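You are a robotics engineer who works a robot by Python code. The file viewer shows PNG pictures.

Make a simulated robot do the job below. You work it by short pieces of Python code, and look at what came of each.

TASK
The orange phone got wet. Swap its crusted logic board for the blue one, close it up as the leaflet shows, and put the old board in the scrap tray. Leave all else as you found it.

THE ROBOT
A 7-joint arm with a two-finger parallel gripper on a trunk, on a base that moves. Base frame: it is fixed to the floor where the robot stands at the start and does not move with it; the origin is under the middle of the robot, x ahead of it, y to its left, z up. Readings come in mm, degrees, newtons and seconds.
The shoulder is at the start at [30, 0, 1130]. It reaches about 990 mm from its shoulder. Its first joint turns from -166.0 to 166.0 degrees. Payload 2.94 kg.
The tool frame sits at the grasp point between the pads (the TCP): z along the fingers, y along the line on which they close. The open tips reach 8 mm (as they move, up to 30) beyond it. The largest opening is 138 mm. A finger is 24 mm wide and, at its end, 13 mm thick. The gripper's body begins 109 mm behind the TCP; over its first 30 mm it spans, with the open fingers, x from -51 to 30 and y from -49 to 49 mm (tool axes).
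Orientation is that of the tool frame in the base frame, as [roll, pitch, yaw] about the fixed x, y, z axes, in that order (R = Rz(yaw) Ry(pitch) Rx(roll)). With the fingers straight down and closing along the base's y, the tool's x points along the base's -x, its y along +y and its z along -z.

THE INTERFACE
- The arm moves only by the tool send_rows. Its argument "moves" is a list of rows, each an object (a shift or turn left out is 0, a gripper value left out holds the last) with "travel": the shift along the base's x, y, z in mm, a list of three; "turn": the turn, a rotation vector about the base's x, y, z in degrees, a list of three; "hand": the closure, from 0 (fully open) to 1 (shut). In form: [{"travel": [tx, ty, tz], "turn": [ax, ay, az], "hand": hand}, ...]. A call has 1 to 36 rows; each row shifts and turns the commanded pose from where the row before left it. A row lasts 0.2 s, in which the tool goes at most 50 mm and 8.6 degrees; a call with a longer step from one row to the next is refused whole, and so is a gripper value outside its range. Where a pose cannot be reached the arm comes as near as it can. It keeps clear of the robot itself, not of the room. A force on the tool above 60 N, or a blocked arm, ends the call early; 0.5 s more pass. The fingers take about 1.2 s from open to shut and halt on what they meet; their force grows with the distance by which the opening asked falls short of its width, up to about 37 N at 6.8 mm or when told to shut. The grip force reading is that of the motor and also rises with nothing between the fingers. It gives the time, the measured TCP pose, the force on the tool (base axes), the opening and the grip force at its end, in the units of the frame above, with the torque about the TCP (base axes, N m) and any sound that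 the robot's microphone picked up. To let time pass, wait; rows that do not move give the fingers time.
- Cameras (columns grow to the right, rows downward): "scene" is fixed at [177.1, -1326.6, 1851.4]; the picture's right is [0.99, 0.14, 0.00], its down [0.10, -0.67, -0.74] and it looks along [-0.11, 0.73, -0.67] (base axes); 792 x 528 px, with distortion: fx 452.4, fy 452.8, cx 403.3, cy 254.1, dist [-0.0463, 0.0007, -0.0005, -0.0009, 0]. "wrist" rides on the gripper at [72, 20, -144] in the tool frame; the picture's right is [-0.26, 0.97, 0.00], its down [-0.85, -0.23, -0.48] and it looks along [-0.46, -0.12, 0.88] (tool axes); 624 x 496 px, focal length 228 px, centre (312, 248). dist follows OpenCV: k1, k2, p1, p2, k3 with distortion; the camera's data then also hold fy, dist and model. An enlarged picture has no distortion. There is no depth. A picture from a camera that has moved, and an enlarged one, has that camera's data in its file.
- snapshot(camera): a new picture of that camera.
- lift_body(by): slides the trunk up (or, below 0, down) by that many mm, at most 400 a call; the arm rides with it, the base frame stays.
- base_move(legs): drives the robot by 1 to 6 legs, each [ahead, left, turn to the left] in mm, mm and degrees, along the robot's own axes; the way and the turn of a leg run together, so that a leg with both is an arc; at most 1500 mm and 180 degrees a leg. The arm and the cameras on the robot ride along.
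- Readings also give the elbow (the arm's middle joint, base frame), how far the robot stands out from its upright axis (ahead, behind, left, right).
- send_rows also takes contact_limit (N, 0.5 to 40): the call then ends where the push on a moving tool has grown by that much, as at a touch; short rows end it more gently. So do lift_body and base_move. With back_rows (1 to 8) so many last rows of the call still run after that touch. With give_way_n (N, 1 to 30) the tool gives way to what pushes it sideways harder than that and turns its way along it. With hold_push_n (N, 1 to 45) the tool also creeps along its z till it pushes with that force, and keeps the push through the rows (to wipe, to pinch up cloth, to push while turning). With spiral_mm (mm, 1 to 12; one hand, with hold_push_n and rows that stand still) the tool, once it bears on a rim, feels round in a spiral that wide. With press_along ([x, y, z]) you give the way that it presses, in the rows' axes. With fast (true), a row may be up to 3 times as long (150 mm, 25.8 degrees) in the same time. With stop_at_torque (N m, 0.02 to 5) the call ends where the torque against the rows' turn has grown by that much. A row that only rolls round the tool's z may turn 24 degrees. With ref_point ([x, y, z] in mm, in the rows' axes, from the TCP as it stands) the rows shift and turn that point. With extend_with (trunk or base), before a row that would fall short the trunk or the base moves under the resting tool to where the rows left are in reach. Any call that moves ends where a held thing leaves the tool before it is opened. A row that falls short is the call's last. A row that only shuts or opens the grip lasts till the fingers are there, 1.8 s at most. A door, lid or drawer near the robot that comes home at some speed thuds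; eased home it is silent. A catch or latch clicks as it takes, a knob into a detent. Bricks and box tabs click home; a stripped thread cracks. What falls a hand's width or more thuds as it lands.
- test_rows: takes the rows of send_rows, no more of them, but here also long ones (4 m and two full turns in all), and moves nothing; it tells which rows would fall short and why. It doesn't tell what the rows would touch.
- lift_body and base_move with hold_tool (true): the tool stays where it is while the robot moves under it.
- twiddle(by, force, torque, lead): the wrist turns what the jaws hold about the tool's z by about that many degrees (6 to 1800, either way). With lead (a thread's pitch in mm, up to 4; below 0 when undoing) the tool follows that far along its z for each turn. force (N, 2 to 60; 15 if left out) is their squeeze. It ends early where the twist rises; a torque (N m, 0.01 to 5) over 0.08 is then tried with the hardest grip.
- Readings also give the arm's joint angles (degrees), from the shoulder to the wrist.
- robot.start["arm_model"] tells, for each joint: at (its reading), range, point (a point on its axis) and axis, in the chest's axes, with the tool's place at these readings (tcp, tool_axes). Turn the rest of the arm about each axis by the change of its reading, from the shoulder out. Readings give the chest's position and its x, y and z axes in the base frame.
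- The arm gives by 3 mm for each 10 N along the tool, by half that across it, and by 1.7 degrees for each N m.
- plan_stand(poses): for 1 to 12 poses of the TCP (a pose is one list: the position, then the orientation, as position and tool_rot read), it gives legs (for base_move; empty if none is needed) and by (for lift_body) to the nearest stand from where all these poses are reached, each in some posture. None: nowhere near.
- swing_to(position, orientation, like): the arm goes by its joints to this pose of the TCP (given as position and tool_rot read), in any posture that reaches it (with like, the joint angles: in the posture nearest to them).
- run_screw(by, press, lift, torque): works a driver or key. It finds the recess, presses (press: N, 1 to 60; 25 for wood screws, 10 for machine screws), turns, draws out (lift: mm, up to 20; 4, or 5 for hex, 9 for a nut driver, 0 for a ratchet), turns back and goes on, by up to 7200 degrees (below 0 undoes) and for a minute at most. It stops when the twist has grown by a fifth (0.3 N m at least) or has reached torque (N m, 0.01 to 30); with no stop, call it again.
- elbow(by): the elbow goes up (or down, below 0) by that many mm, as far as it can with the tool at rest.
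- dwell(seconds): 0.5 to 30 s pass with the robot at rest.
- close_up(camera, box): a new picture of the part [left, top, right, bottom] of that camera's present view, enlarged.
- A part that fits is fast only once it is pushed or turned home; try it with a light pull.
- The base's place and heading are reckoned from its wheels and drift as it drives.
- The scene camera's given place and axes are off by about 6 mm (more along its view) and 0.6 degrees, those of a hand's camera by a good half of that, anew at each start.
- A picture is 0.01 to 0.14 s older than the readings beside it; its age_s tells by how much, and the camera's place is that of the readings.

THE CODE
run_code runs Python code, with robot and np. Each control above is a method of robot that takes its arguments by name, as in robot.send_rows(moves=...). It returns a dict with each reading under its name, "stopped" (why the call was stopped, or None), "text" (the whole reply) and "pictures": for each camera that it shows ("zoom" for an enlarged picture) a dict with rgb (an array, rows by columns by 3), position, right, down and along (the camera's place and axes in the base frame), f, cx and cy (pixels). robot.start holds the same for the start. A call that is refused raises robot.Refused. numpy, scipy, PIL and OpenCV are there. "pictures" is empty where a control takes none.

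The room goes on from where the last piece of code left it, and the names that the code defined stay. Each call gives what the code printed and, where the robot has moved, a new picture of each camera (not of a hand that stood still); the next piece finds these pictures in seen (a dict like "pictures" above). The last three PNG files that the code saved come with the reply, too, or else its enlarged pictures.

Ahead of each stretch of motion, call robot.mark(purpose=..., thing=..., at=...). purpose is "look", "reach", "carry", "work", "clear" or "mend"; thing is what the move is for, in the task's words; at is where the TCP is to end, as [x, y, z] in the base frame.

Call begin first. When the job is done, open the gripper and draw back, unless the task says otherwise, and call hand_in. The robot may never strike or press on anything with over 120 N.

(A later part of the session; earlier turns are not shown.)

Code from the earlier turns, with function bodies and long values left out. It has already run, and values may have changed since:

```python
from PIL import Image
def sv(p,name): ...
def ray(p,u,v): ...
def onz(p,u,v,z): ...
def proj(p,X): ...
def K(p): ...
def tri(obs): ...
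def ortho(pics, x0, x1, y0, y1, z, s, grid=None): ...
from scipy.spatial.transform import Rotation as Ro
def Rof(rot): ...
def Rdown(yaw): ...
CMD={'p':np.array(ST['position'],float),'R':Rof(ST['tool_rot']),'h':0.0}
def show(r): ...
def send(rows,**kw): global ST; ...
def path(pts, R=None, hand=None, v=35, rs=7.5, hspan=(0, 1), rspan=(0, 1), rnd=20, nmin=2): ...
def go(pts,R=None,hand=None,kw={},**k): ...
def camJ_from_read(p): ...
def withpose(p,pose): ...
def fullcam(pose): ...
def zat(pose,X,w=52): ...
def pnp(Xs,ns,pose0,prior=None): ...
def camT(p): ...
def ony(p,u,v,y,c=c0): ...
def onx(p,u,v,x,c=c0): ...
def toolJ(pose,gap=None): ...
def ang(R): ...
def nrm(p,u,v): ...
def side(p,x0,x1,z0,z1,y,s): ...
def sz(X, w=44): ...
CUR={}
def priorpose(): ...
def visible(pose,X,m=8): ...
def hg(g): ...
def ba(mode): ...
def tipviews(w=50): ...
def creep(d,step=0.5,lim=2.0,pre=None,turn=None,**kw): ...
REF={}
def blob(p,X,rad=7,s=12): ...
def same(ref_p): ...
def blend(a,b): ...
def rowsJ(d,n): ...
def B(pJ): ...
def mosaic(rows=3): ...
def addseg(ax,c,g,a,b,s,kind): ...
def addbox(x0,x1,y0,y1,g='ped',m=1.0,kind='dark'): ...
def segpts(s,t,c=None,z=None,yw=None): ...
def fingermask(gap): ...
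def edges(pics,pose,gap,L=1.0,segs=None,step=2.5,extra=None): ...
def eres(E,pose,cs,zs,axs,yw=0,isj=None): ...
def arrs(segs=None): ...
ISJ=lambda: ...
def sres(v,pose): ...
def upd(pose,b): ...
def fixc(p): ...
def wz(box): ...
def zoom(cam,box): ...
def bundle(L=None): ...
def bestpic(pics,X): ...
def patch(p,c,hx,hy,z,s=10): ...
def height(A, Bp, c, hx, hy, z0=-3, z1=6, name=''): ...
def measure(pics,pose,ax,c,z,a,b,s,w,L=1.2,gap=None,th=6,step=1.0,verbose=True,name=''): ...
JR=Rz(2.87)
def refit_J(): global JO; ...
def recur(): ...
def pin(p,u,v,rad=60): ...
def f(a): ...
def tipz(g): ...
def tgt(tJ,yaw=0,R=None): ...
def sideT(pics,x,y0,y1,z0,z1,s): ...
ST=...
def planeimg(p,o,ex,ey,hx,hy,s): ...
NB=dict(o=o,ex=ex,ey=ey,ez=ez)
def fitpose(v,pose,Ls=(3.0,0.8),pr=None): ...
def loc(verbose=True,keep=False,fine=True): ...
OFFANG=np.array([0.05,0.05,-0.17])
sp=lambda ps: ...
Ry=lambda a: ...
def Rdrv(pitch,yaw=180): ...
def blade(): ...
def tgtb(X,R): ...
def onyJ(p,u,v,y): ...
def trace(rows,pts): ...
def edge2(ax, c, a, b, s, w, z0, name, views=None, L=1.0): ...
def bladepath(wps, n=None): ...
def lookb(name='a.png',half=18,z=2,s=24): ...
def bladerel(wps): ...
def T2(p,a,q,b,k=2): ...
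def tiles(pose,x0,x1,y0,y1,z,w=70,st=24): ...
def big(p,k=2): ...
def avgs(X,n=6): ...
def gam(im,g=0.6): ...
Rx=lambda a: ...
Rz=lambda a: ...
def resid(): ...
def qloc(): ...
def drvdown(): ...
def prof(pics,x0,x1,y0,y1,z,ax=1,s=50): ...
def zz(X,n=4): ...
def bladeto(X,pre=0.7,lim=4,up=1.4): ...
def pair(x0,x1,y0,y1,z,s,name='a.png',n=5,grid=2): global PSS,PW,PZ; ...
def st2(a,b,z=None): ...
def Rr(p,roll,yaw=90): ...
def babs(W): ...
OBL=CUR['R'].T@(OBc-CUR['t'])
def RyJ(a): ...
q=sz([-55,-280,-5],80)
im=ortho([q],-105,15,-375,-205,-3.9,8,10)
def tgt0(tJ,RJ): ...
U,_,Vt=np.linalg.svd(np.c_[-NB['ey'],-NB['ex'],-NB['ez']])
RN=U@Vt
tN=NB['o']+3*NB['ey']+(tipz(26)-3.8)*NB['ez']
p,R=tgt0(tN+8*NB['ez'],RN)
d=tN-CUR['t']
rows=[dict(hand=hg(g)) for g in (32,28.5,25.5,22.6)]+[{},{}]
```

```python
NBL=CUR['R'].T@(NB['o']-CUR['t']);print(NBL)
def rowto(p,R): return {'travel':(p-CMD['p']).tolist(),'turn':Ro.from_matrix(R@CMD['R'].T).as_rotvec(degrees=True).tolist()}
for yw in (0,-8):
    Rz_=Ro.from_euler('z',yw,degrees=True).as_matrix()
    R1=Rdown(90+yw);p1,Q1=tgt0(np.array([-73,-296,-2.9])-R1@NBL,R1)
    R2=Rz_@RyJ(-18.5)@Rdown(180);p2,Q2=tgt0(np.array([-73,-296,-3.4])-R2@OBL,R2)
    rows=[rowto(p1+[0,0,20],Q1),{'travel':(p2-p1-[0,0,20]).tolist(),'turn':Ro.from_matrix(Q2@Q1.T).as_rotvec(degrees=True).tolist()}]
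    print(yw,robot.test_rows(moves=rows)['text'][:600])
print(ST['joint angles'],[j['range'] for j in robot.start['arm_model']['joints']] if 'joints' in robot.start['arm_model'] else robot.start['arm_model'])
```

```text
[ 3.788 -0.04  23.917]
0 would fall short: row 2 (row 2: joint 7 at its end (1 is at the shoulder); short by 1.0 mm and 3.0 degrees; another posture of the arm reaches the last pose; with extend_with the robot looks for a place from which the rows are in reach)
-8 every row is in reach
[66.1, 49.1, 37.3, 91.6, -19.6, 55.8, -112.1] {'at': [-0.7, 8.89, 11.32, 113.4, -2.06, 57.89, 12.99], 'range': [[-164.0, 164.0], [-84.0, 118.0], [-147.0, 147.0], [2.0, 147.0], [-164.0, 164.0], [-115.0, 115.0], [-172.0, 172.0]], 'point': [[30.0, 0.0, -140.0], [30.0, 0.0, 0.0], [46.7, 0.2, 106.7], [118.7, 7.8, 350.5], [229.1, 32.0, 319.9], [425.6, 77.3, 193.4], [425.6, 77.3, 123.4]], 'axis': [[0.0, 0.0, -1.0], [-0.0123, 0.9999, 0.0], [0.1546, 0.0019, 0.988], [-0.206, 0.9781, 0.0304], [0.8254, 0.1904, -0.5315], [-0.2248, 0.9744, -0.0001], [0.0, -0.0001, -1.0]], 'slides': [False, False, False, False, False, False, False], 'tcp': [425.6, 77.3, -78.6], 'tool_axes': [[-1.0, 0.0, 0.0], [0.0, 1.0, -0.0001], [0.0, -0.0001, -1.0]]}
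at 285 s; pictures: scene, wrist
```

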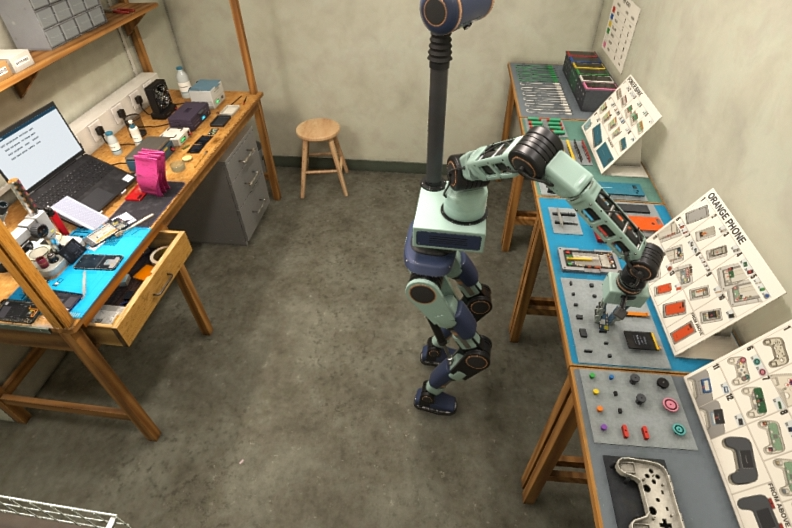

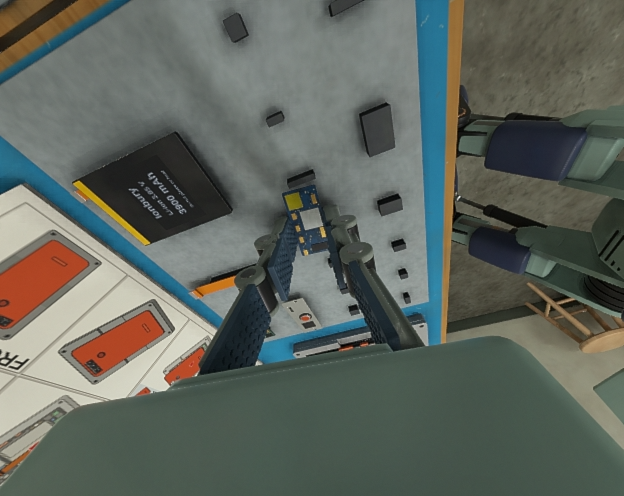

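```python
a=ortho(tiles(CUR['pose'],-90,-56,-318,-274,-3.9,w=70,st=30),-90,-56,-318,-274,-3.9,14,4)
Image.fromarray(gam(a,0.8)).save('b.png')
R1=Rdown(80);p,R=tgt(np.array([-73,-296,-2.9+2.5])-R1@NBL,R=R1)
rows=path([CMD['p']+JR@(24*NB['ez']),p+[0,0,20],p],R,v=26,rnd=20,rspan=(0.15,0.85))+[{}]
robot.mark(purpose='carry',thing='blue logic board',at=(p-[0,0,2.5]).tolist())
send(rows)
qloc();print(CUR['t']+CUR['R']@NBL)
pair(-94,-52,-330,-262,-1,12)
```

```text
t 286.5 pos [554.0, -482.7, 887.7] rot [180.0, 0.1, -97.2] F [0.4, -0.3, -0.2] M [-0.04, 0.0, -0.02] gap 26.1 grip 15.4 stop None | cmd [ 553.435 -484.749  888.69 ]
   >> joints allow a turn about the tool's z of: [350.0, -90.0]
edges 16 med 0.006 inl 0.94 scr 0 TCP [ -72.46  -291.819   22.881] ang [ 0.188 -0.113 80.01 ] tip [ -72.476 -291.722   -5.117] | read-vis [-0.108  0.066 -1.221] [-0.101 -0.049 -0.08 ] cmd-vis [-0.776 -1.952 -0.231] [-0.149  0.019 -0.18 ]
[ -73.092 -295.474   -1.049]
at 287 s; pictures: scene, wrist, b.png, a.png
```

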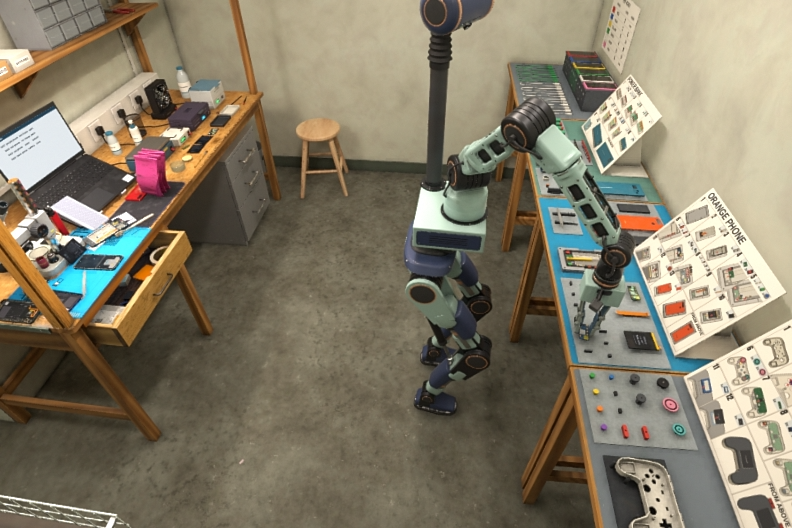

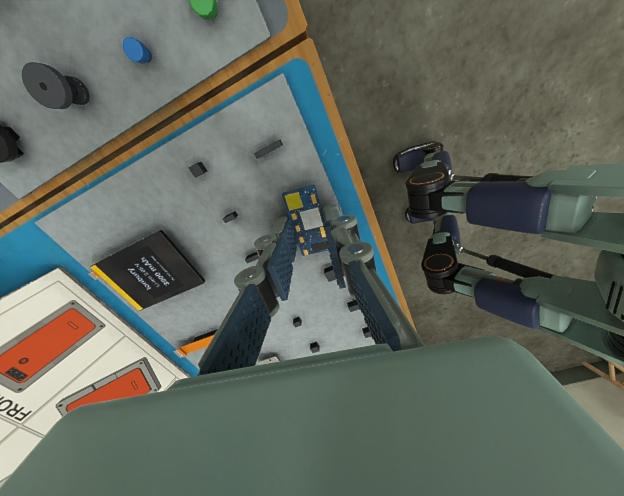

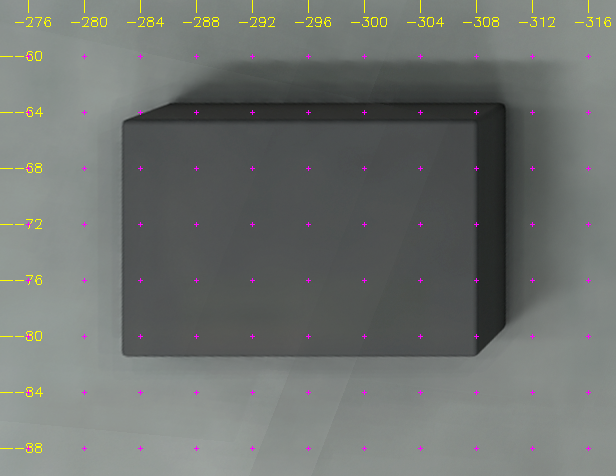

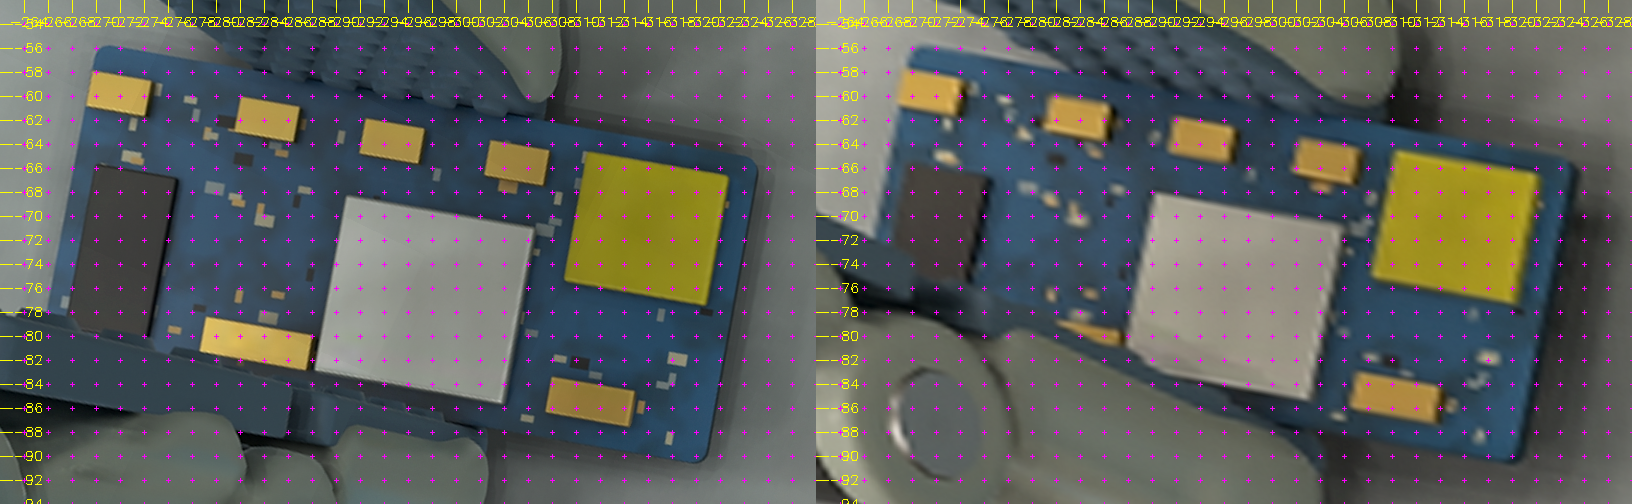

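```python
send(rowsJ([0,0,-2.6],4)+[{},{}],contact_limit=3)
qloc();cN=CUR['t']+CUR['R']@NBL;print(cN)
cN[2]=-2.9
NL2=np.array([7.73,0,28.55]);R2=Ro.from_euler('z',-10,degrees=True).as_matrix()@RyJ(-18.5)@Rdown(180)
t2=cN-R2@NL2
send([dict(travel=[0,0,0.3],hand=hg(35)),{}])
p,R=tgt(t2+[0,0,9],R=R2)
rows=path([CMD['p']+[0,0,20],p+[0,0,14],p],R,hand=hg(66),v=20,rs=9,rnd=8,rspan=(0.17,0.88),hspan=(0.2,0.7))+[{}]
T=trace(rows,[[12,25,28],[-12,25,28],[12,-25,28],[-12,-25,28]]);print(np.round(T[:,2::3].min(1),1))
print(robot.test_rows(moves=rows)['text'][:200],len(rows))
```

```text
t 287.9 pos [554.2, -482.3, 887.2] rot [-179.9, 0.1, -97.2] F [-0.5, -1.0, 1.7] M [-0.02, -0.01, 0.01] gap 26.1 grip 15.4 stop None | cmd [ 553.435 -484.749  886.09 ]
   >> mean force: [-0.18, 0.2, 2.41]
   >> joints allow a turn about the tool's z of: [350.0, -90.0]
edges 16 med 0.007 inl 0.81 scr 0 TCP [ -72.105 -291.387   21.073] ang [ 0.074 -0.123 80.001] tip [ -72.084 -291.325   -6.926] | read-vis [-0.244  0.022  0.087] [-0.044 -0.073 -0.071] cmd-vis [-1.131 -2.385 -1.023] [-0.075  0.093 -0.171]
[ -72.706 -295.072   -2.853]
t 288.7 pos [553.5, -483.0, 885.6] rot [-179.9, 0.1, -97.2] F [0.2, -0.4, 0.5] M [0.0, 0.04, -0.02] gap 35.0 grip 0.1 stop None | cmd [ 553.435 -484.749  886.39 ]
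   >> joints allow a turn about the tool's z of: [350.0, -90.0]
[-7.4 -6.6 -5.4 -3.7 -1.8  0.2  2.3  4.5  6.8  8.8 10.1 10.8 11.3 11.2  9.6  7.4  5.3  3.5  1.9  0.7 -0.1 -0.4 -0.4]
every row is in reach 23
at 289 s; pictures: scene, wrist, 2052_zoom.png, 2053_zoom.png, 2054_zoom.png
```

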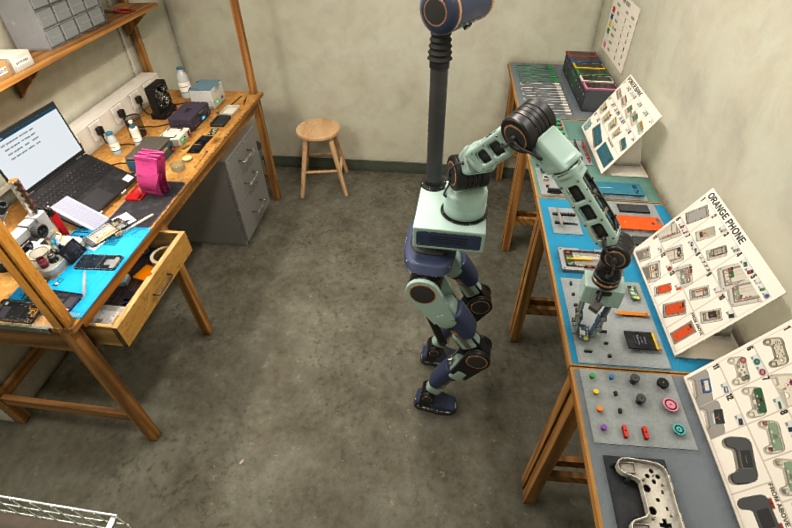

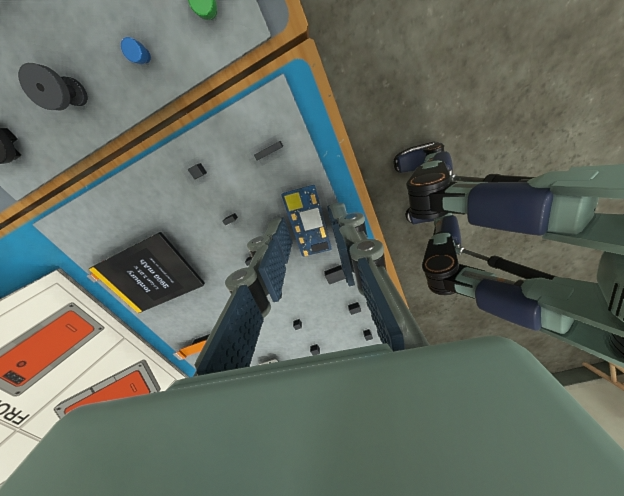

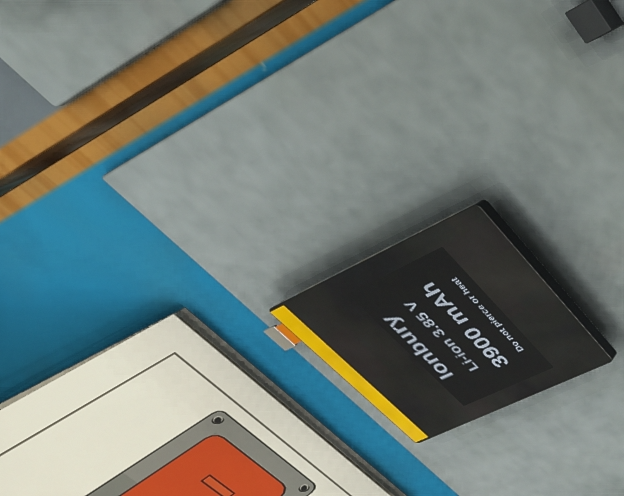

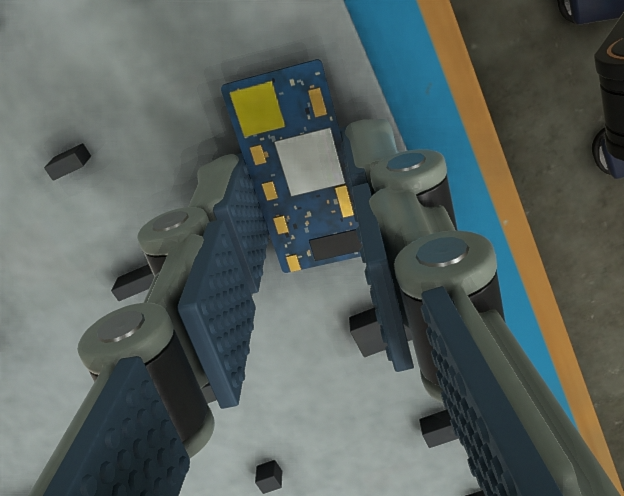

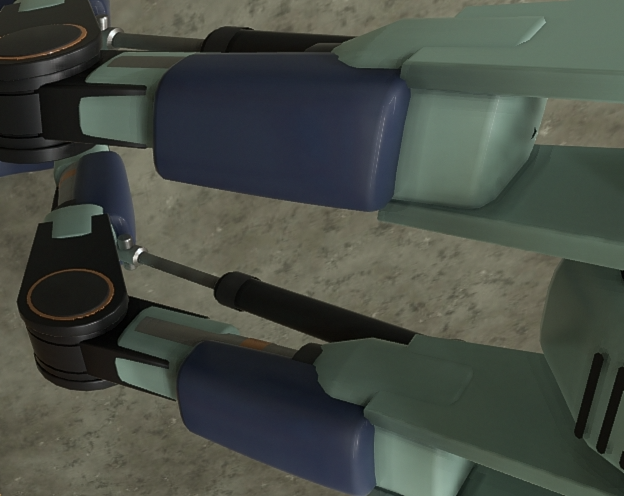

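```python
robot.mark(purpose='reach',thing='blue logic board',at=(p-[0,0,9]).tolist())
send(rows)
qloc();print(t2-CUR['t'])
pair(-94,-52,-330,-262,-2.9,12)
```

```text
Traceback (most recent call last):
  File "code178", line 3, in <module>
    send(rows)
    ~~~~^^^^^^
  File "code10", line 12, in send
    r=robot.send_rows(moves=rows,**kw); ST=dict(r)
Refused: row 12 steps farther than a row can; nothing moved
at 289 s; pictures: scene, wrist
```

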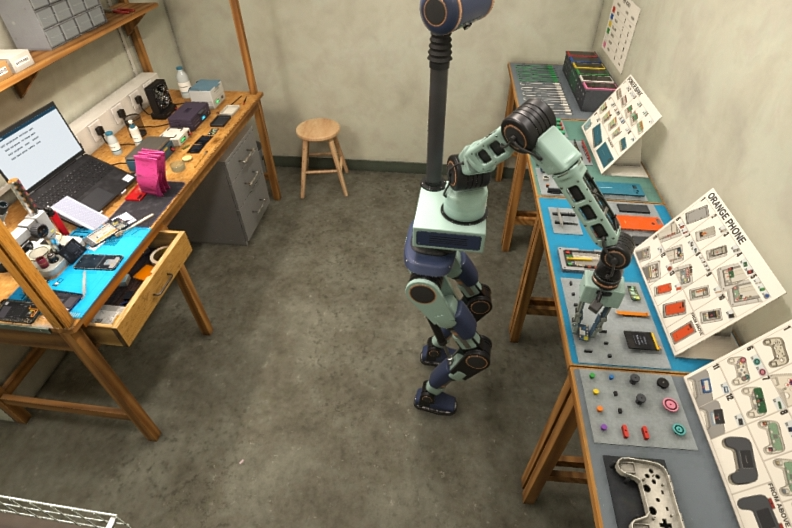

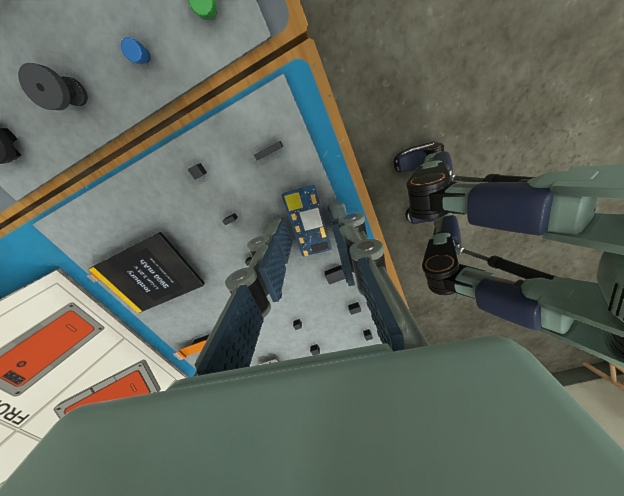

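```python
rows=path([CMD['p']+[0,0,20],p+[0,0,14],p],R,hand=hg(66),v=20,rs=8.3,rnd=8,rspan=(0.17,0.88),hspan=(0.2,0.7))+[{}]
send(rows)
qloc();print(t2-CUR['t'])
pair(-94,-52,-330,-262,-2.9,12)
```

```text
t 293.8 pos [537.1, -484.9, 896.3] rot [-179.9, -18.4, -7.1] F [-0.3, 0.0, -0.2] M [-0.04, 0.02, 0.0] gap 66.6 grip 0.0 stop None | cmd [ 536.756 -486.425  896.039]
   >> joints allow a turn about the tool's z of: [360.0, 0.0]
edges 89 med 0.016 inl 0.93 scr 0 TCP [ -89.149 -293.386   30.252] ang [-27.177   2.228 167.993] tip [ -80.712 -294.821    4.482] | read-vis [-0.409  0.281  0.008] [ 0.001 -0.029 -0.017] cmd-vis [-0.829 -1.225 -0.253] [-0.06  -0.061 -0.248]
[ 0.302  1.16  -8.53 ]
at 294 s; pictures: scene, wrist, a.png
```

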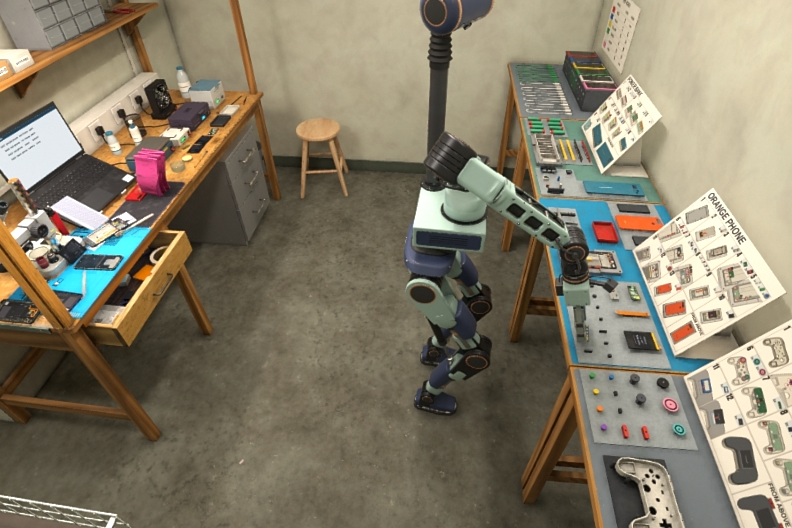

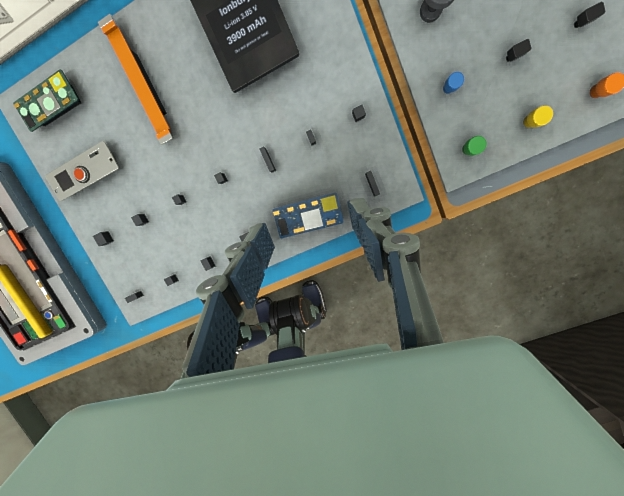

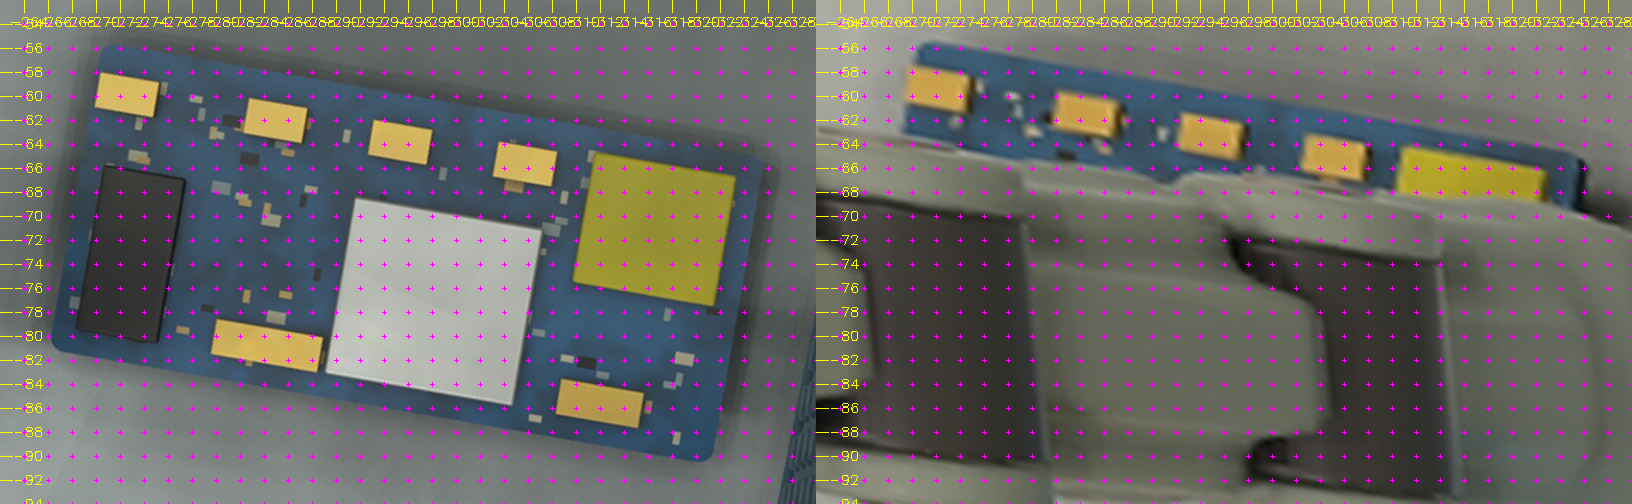

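```python
cN=np.array([-73.1,-295.85,-2.9]);t2=cN-R2@NL2;d=t2-CUR['t'];print(d)
send(rowsJ(d+[0,0,-0.3],5)+[{},{}],contact_limit=4)
qloc();print(t2-CUR['t'],CUR['R'].T@(cN-CUR['t']))
Image.fromarray(tipviews(70)).save('a.png')
```

```text
[-0.092  0.382 -8.53 ]
t 295.4 pos [535.6, -485.4, 887.7] rot [180.0, -18.4, -7.1] F [0.0, -0.6, 0.2] M [0.0, 0.01, -0.02] gap 66.6 grip 0.1 stop None | cmd [ 536.646 -486.049  887.209]
   >> mean force: [0.27, 0.02, -0.24]
   >> joints allow a turn about the tool's z of: [360.0, 0.0]
edges 82 med 0.028 inl 0.87 scr 0 TCP [ -89.568 -293.852   21.64 ] ang [-27.156   2.289 168.011] tip [ -81.139 -295.305   -4.132] | read-vis [-1.513  0.323  0.02 ] [-0.051 -0.033 -0.057] cmd-vis [-0.502 -0.377 -0.471] [-0.019 -0.081 -0.257]
[0.327 0.848 0.082] [ 7.993 -0.848 28.509]
at 295 s; pictures: scene, wrist, a.png
```

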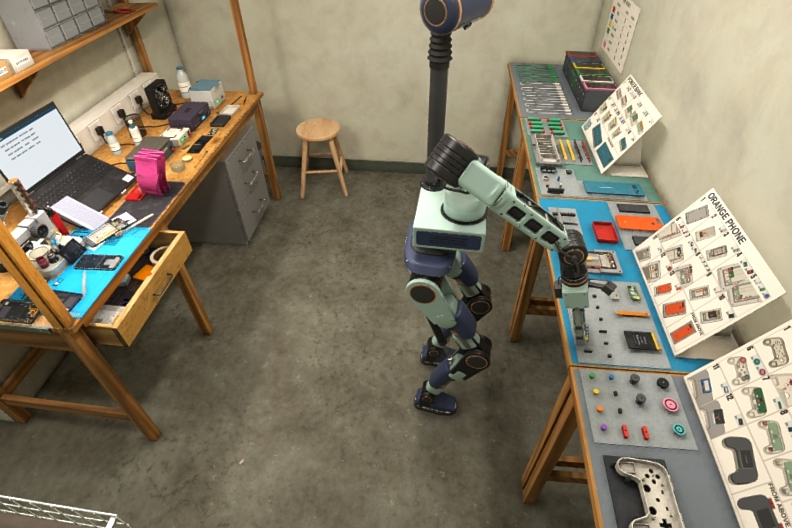

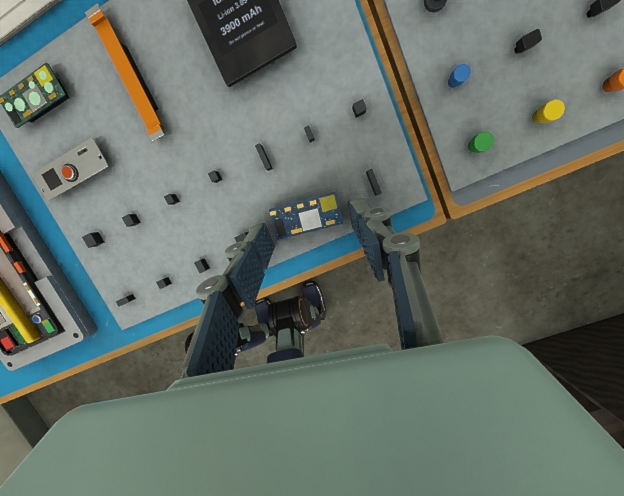

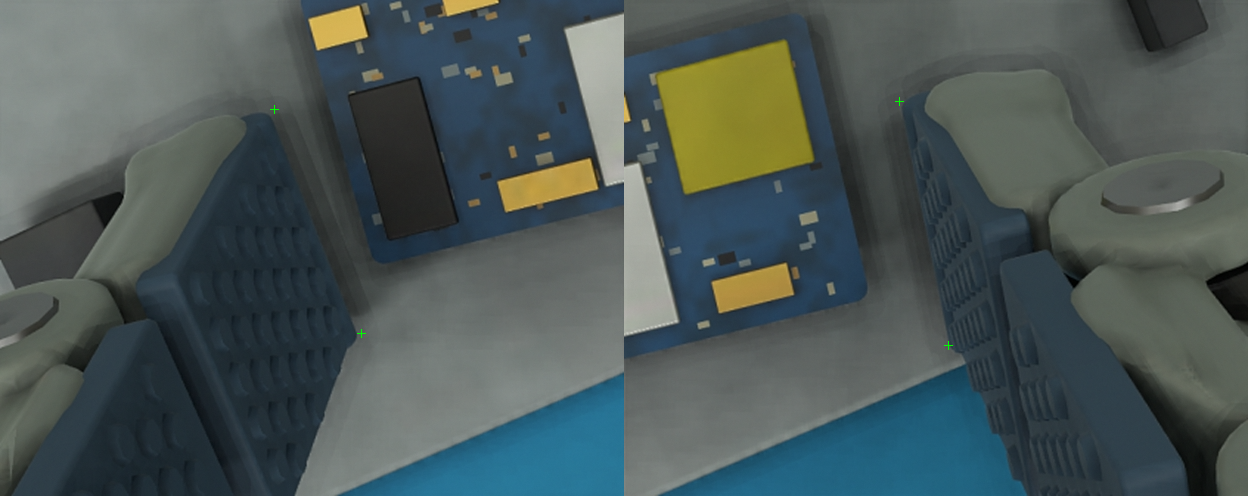

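```python
dd=(JR@np.array([0.15,0.7,0])).tolist()
rows=[dict(travel=dd,hand=hg(63)),dict(hand=hg(60)),dict(hand=hg(57.5)),dict(hand=hg(55)),dict(hand=hg(52.5)),{},{}]
send(rows)
qloc();print(CUR['R'].T@(cN-CUR['t']))
pair(-94,-52,-330,-262,-2.9,12)
```

```text
t 297.3 pos [537.1, -483.8, 886.2] rot [180.0, -18.4, -7.1] F [0.2, 1.2, -0.4] M [0.04, 0.03, 0.01] gap 56.1 grip 13.2 stop None | cmd [ 536.76  -485.342  887.209]
   >> mean force: [-0.21, 0.02, 0.11]
   >> joints allow a turn about the tool's z of: [360.0, 0.0]
edges 88 med 0.023 inl 0.91 scr 0 TCP [ -89.692 -292.878   21.716] ang [-27.155   2.294 168.012] tip [ -81.002 -294.378   -4.858] | read-vis [ 0.19   0.872 -1.556] [-0.048 -0.034 -0.057] cmd-vis [-0.227 -0.651 -0.547] [-0.016 -0.082 -0.257]
[ 8.245  0.089 28.672]
at 297 s; pictures: scene, wrist, a.png
```

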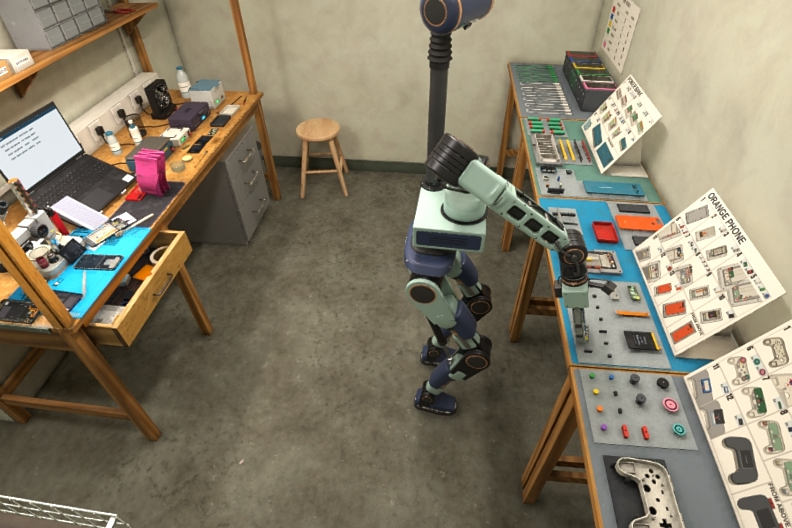

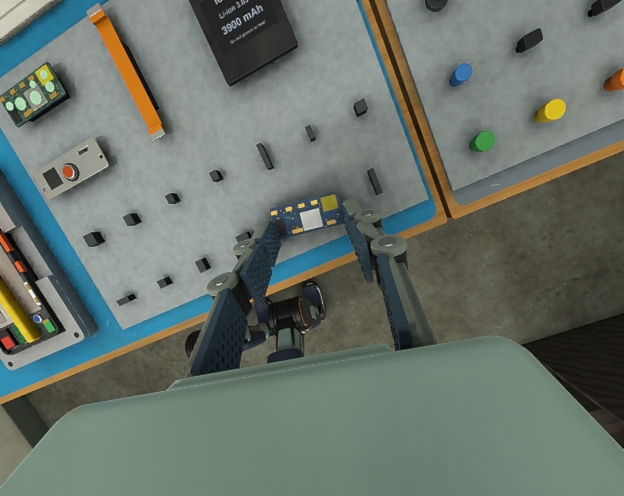

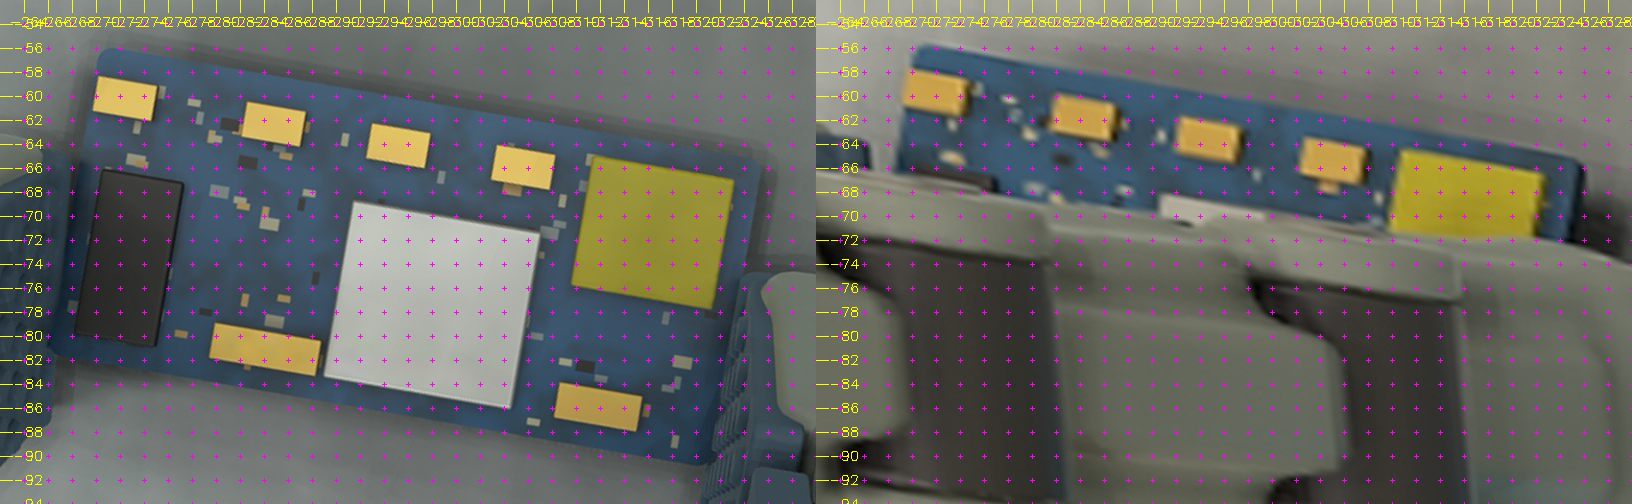

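```python
NBpic=zat(CUR['pose'],cN,90);NBpose=CUR['pose']
NL2=np.array([7.95,-0.05,28.7]);FB=np.array([19.96,-0.05,33.77])
def farb(): return CUR['t']+CUR['R']@FB
R3=Rdown(180);p,R=tgt0(np.array([49,0,7])-R3@FB,R3)
rows=path([CMD['p']+[0,0,42],p+JR@np.array([-14,-10,28]),p],R,v=40,rnd=36,rspan=(0.12,0.85))+[{},{}]
print(robot.test_rows(moves=rows)['text'][:200],len(rows))
robot.mark(purpose='carry',thing='blue logic board',at=tgt0(np.array([61.3,0,-1.5])-R3@FB,R3)[0].tolist())
send(rows)
qloc();print(farb())
q=zat(CUR['pose'],CUR['t']+CUR['R']@NL2,90)
Image.fromarray(np.hstack([NBpic['rgb'],q['rgb']])).save('b.png')
a=ortho(tiles(CUR['pose'],44,80,-38,38,0.3,w=56),44,80,-38,38,0.3,20,2)
Image.fromarray(gam(a,0.75)).save('a.png');print(CUR['pose'][0])
```

```text
every row is in reach 16
t 300.6 pos [642.1, -187.8, 906.2] rot [-179.7, -0.2, 2.8] F [0.4, -0.7, -0.3] M [-0.03, -0.03, 0.02] gap 56.1 grip 12.2 stop None | cmd [ 640.536 -187.493  905.81 ]
   >> mean force: [-0.33, -0.02, -0.07]
   >> joints allow a turn about the tool's z of: [360.0, -40.0]
edges 137 med 0.025 inl 0.89 scr 3 TCP [28.214 -0.059 40.775] ang [ -0.476  -0.53  179.932] tip [28.362  0.106 12.777] | read-vis [ 1.972 -1.576 -0.616] [-0.038  0.103 -0.003] cmd-vis [ 0.426 -1.191 -1.005] [-0.287  0.354 -0.103]
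[48.353  0.167  7.112]
[ 95.878 -22.024 185.784]
at 301 s; pictures: scene, wrist, b.png, a.png
```

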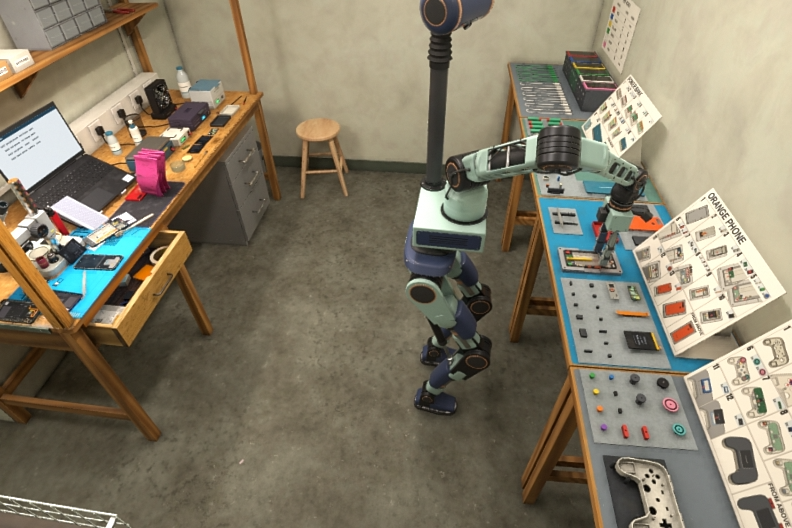

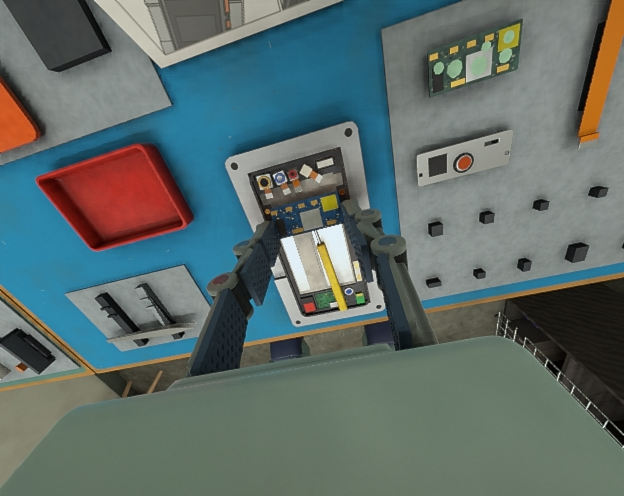

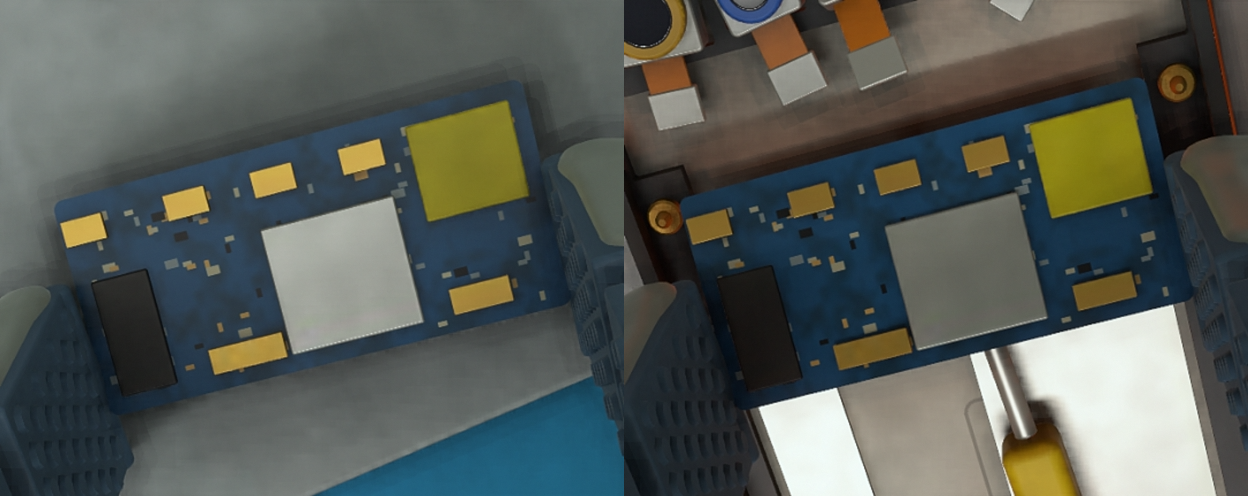

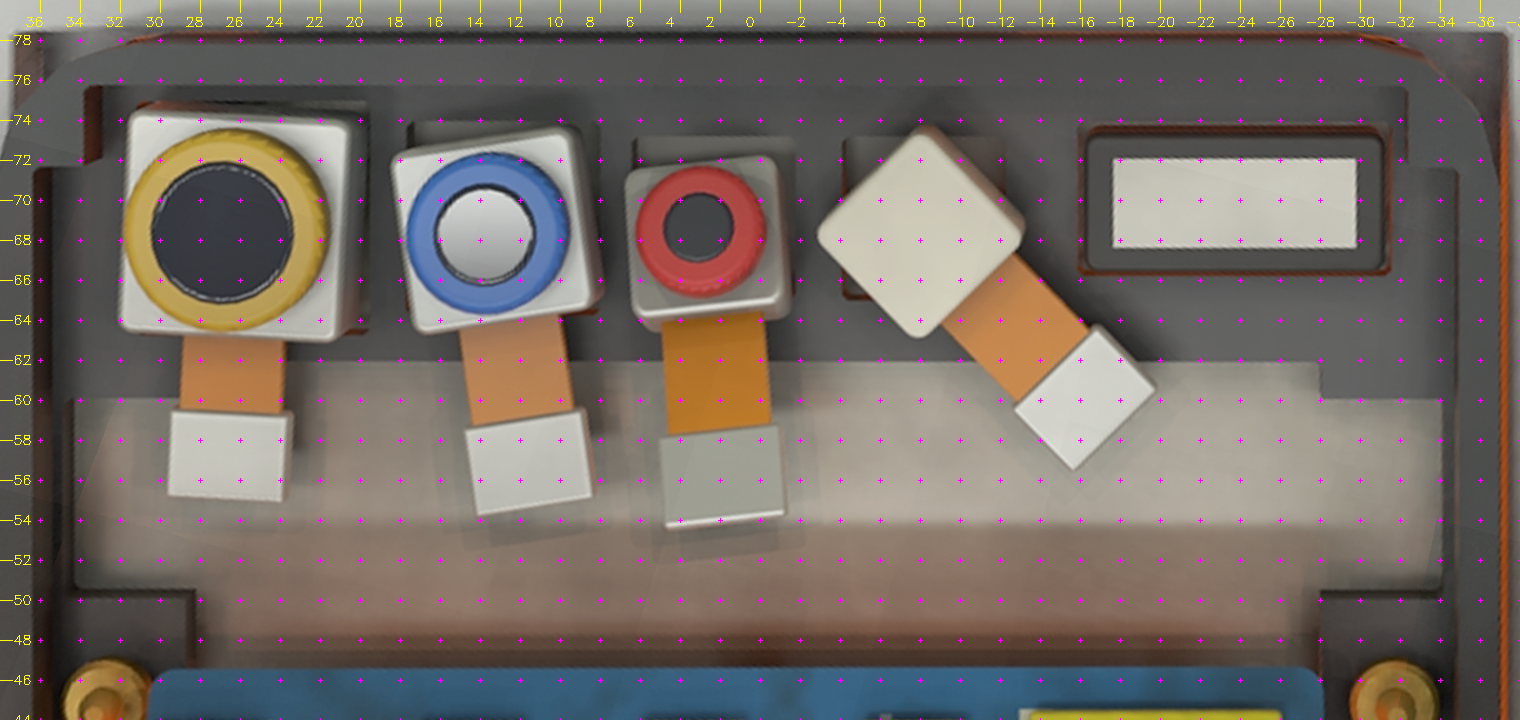

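```python
f=farb()
rows=rowsJ(np.array([52,0.3,2.0])-f,4)+rowsJ([3.6,0,-2.2],4)+[{},{}]
send(rows,contact_limit=3)
qloc();print(farb())
a=ortho(tiles(CUR['pose'],44,80,-38,38,0.3,w=56),44,80,-38,38,0.3,20,2)
Image.fromarray(gam(a,0.75)).save('a.png')
```

```text
t 302.8 pos [647.9, -185.0, 898.9] rot [-179.7, -0.2, 2.8] F [-0.4, -0.1, -1.0] M [-0.02, 0.02, 0.01] gap 56.1 grip 13.3 stop None | cmd [ 647.768 -186.997  898.498]
   >> mean force: [0.15, 0.18, -0.33]
   >> joints allow a turn about the tool's z of: [360.0, -40.0]
edges 121 med 0.035 inl 0.90 scr 3 TCP [35.266  0.393 33.097] ang [ -0.357  -0.532 179.947] tip [35.377  0.558  5.098] | read-vis [ 0.853  0.479 -0.237] [-0.039  0.027 -0.018] cmd-vis [ 0.621 -1.509 -0.639] [-0.288  0.278 -0.118]
[55.36   0.624 -0.593]
at 303 s; pictures: scene, wrist, a.png
```

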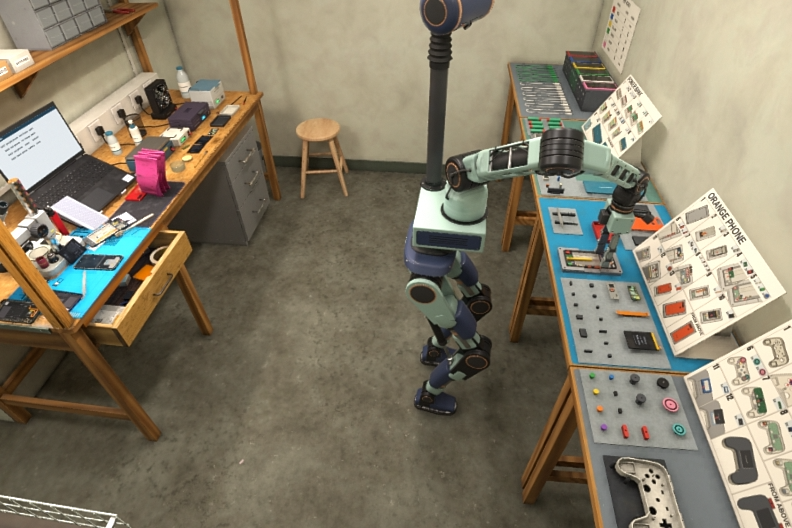

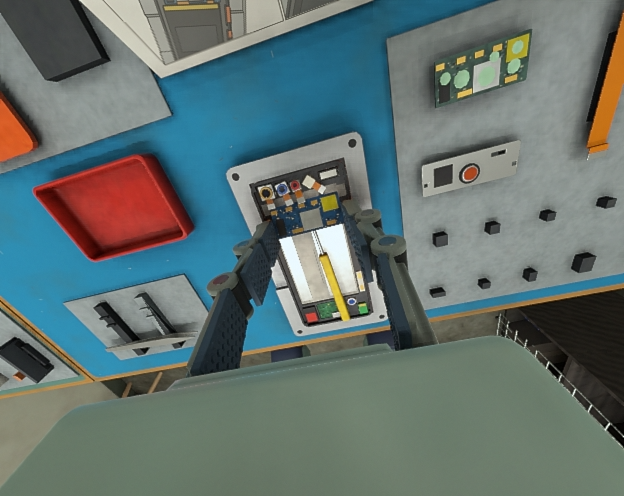

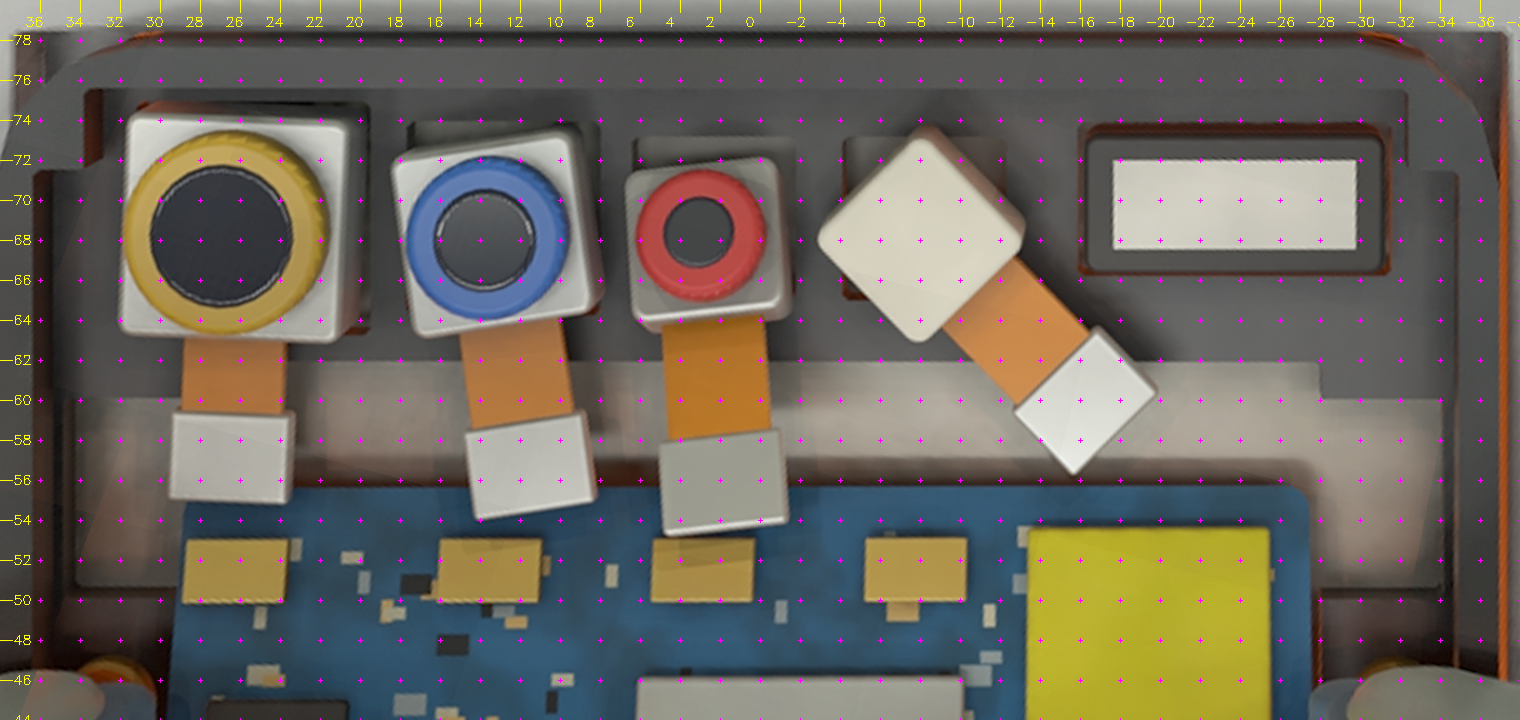

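```python
rows=rowsJ([2.2,-0.3,-0.9],3)+rowsJ([3.5,0,-0.1],5)+[{},{}]
send(rows,contact_limit=3)
qloc();print(farb())
a=ortho(tiles(CUR['pose'],30,80,-38,38,-0.5,w=56),30,80,-38,38,-0.5,20,2)
Image.fromarray(gam(a,0.75)).save('a.png')
```

```text
t 305.0 pos [652.1, -186.5, 897.7] rot [-179.6, -0.2, 2.8] F [-1.5, 1.1, 0.8] M [0.0, 0.05, -0.03] gap 56.1 grip 13.0 stop None | cmd [ 653.476 -187.011  897.498]
   >> mean force: [-0.83, 1.25, 0.07]
   >> joints allow a turn about the tool's z of: [360.0, -40.0]
edges 119 med 0.040 inl 0.90 scr 3 TCP [40.202 -0.488 32.027] ang [ -0.24   -0.602 179.921] tip [40.276 -0.301  4.029] | read-vis [ 0.037 -0.349 -0.367] [ 0.016 -0.047  0.009] cmd-vis [ 1.386 -0.929 -0.569] [-0.333  0.203 -0.092]
[60.252 -0.239 -1.689]
at 305 s; pictures: scene, wrist, a.png
```

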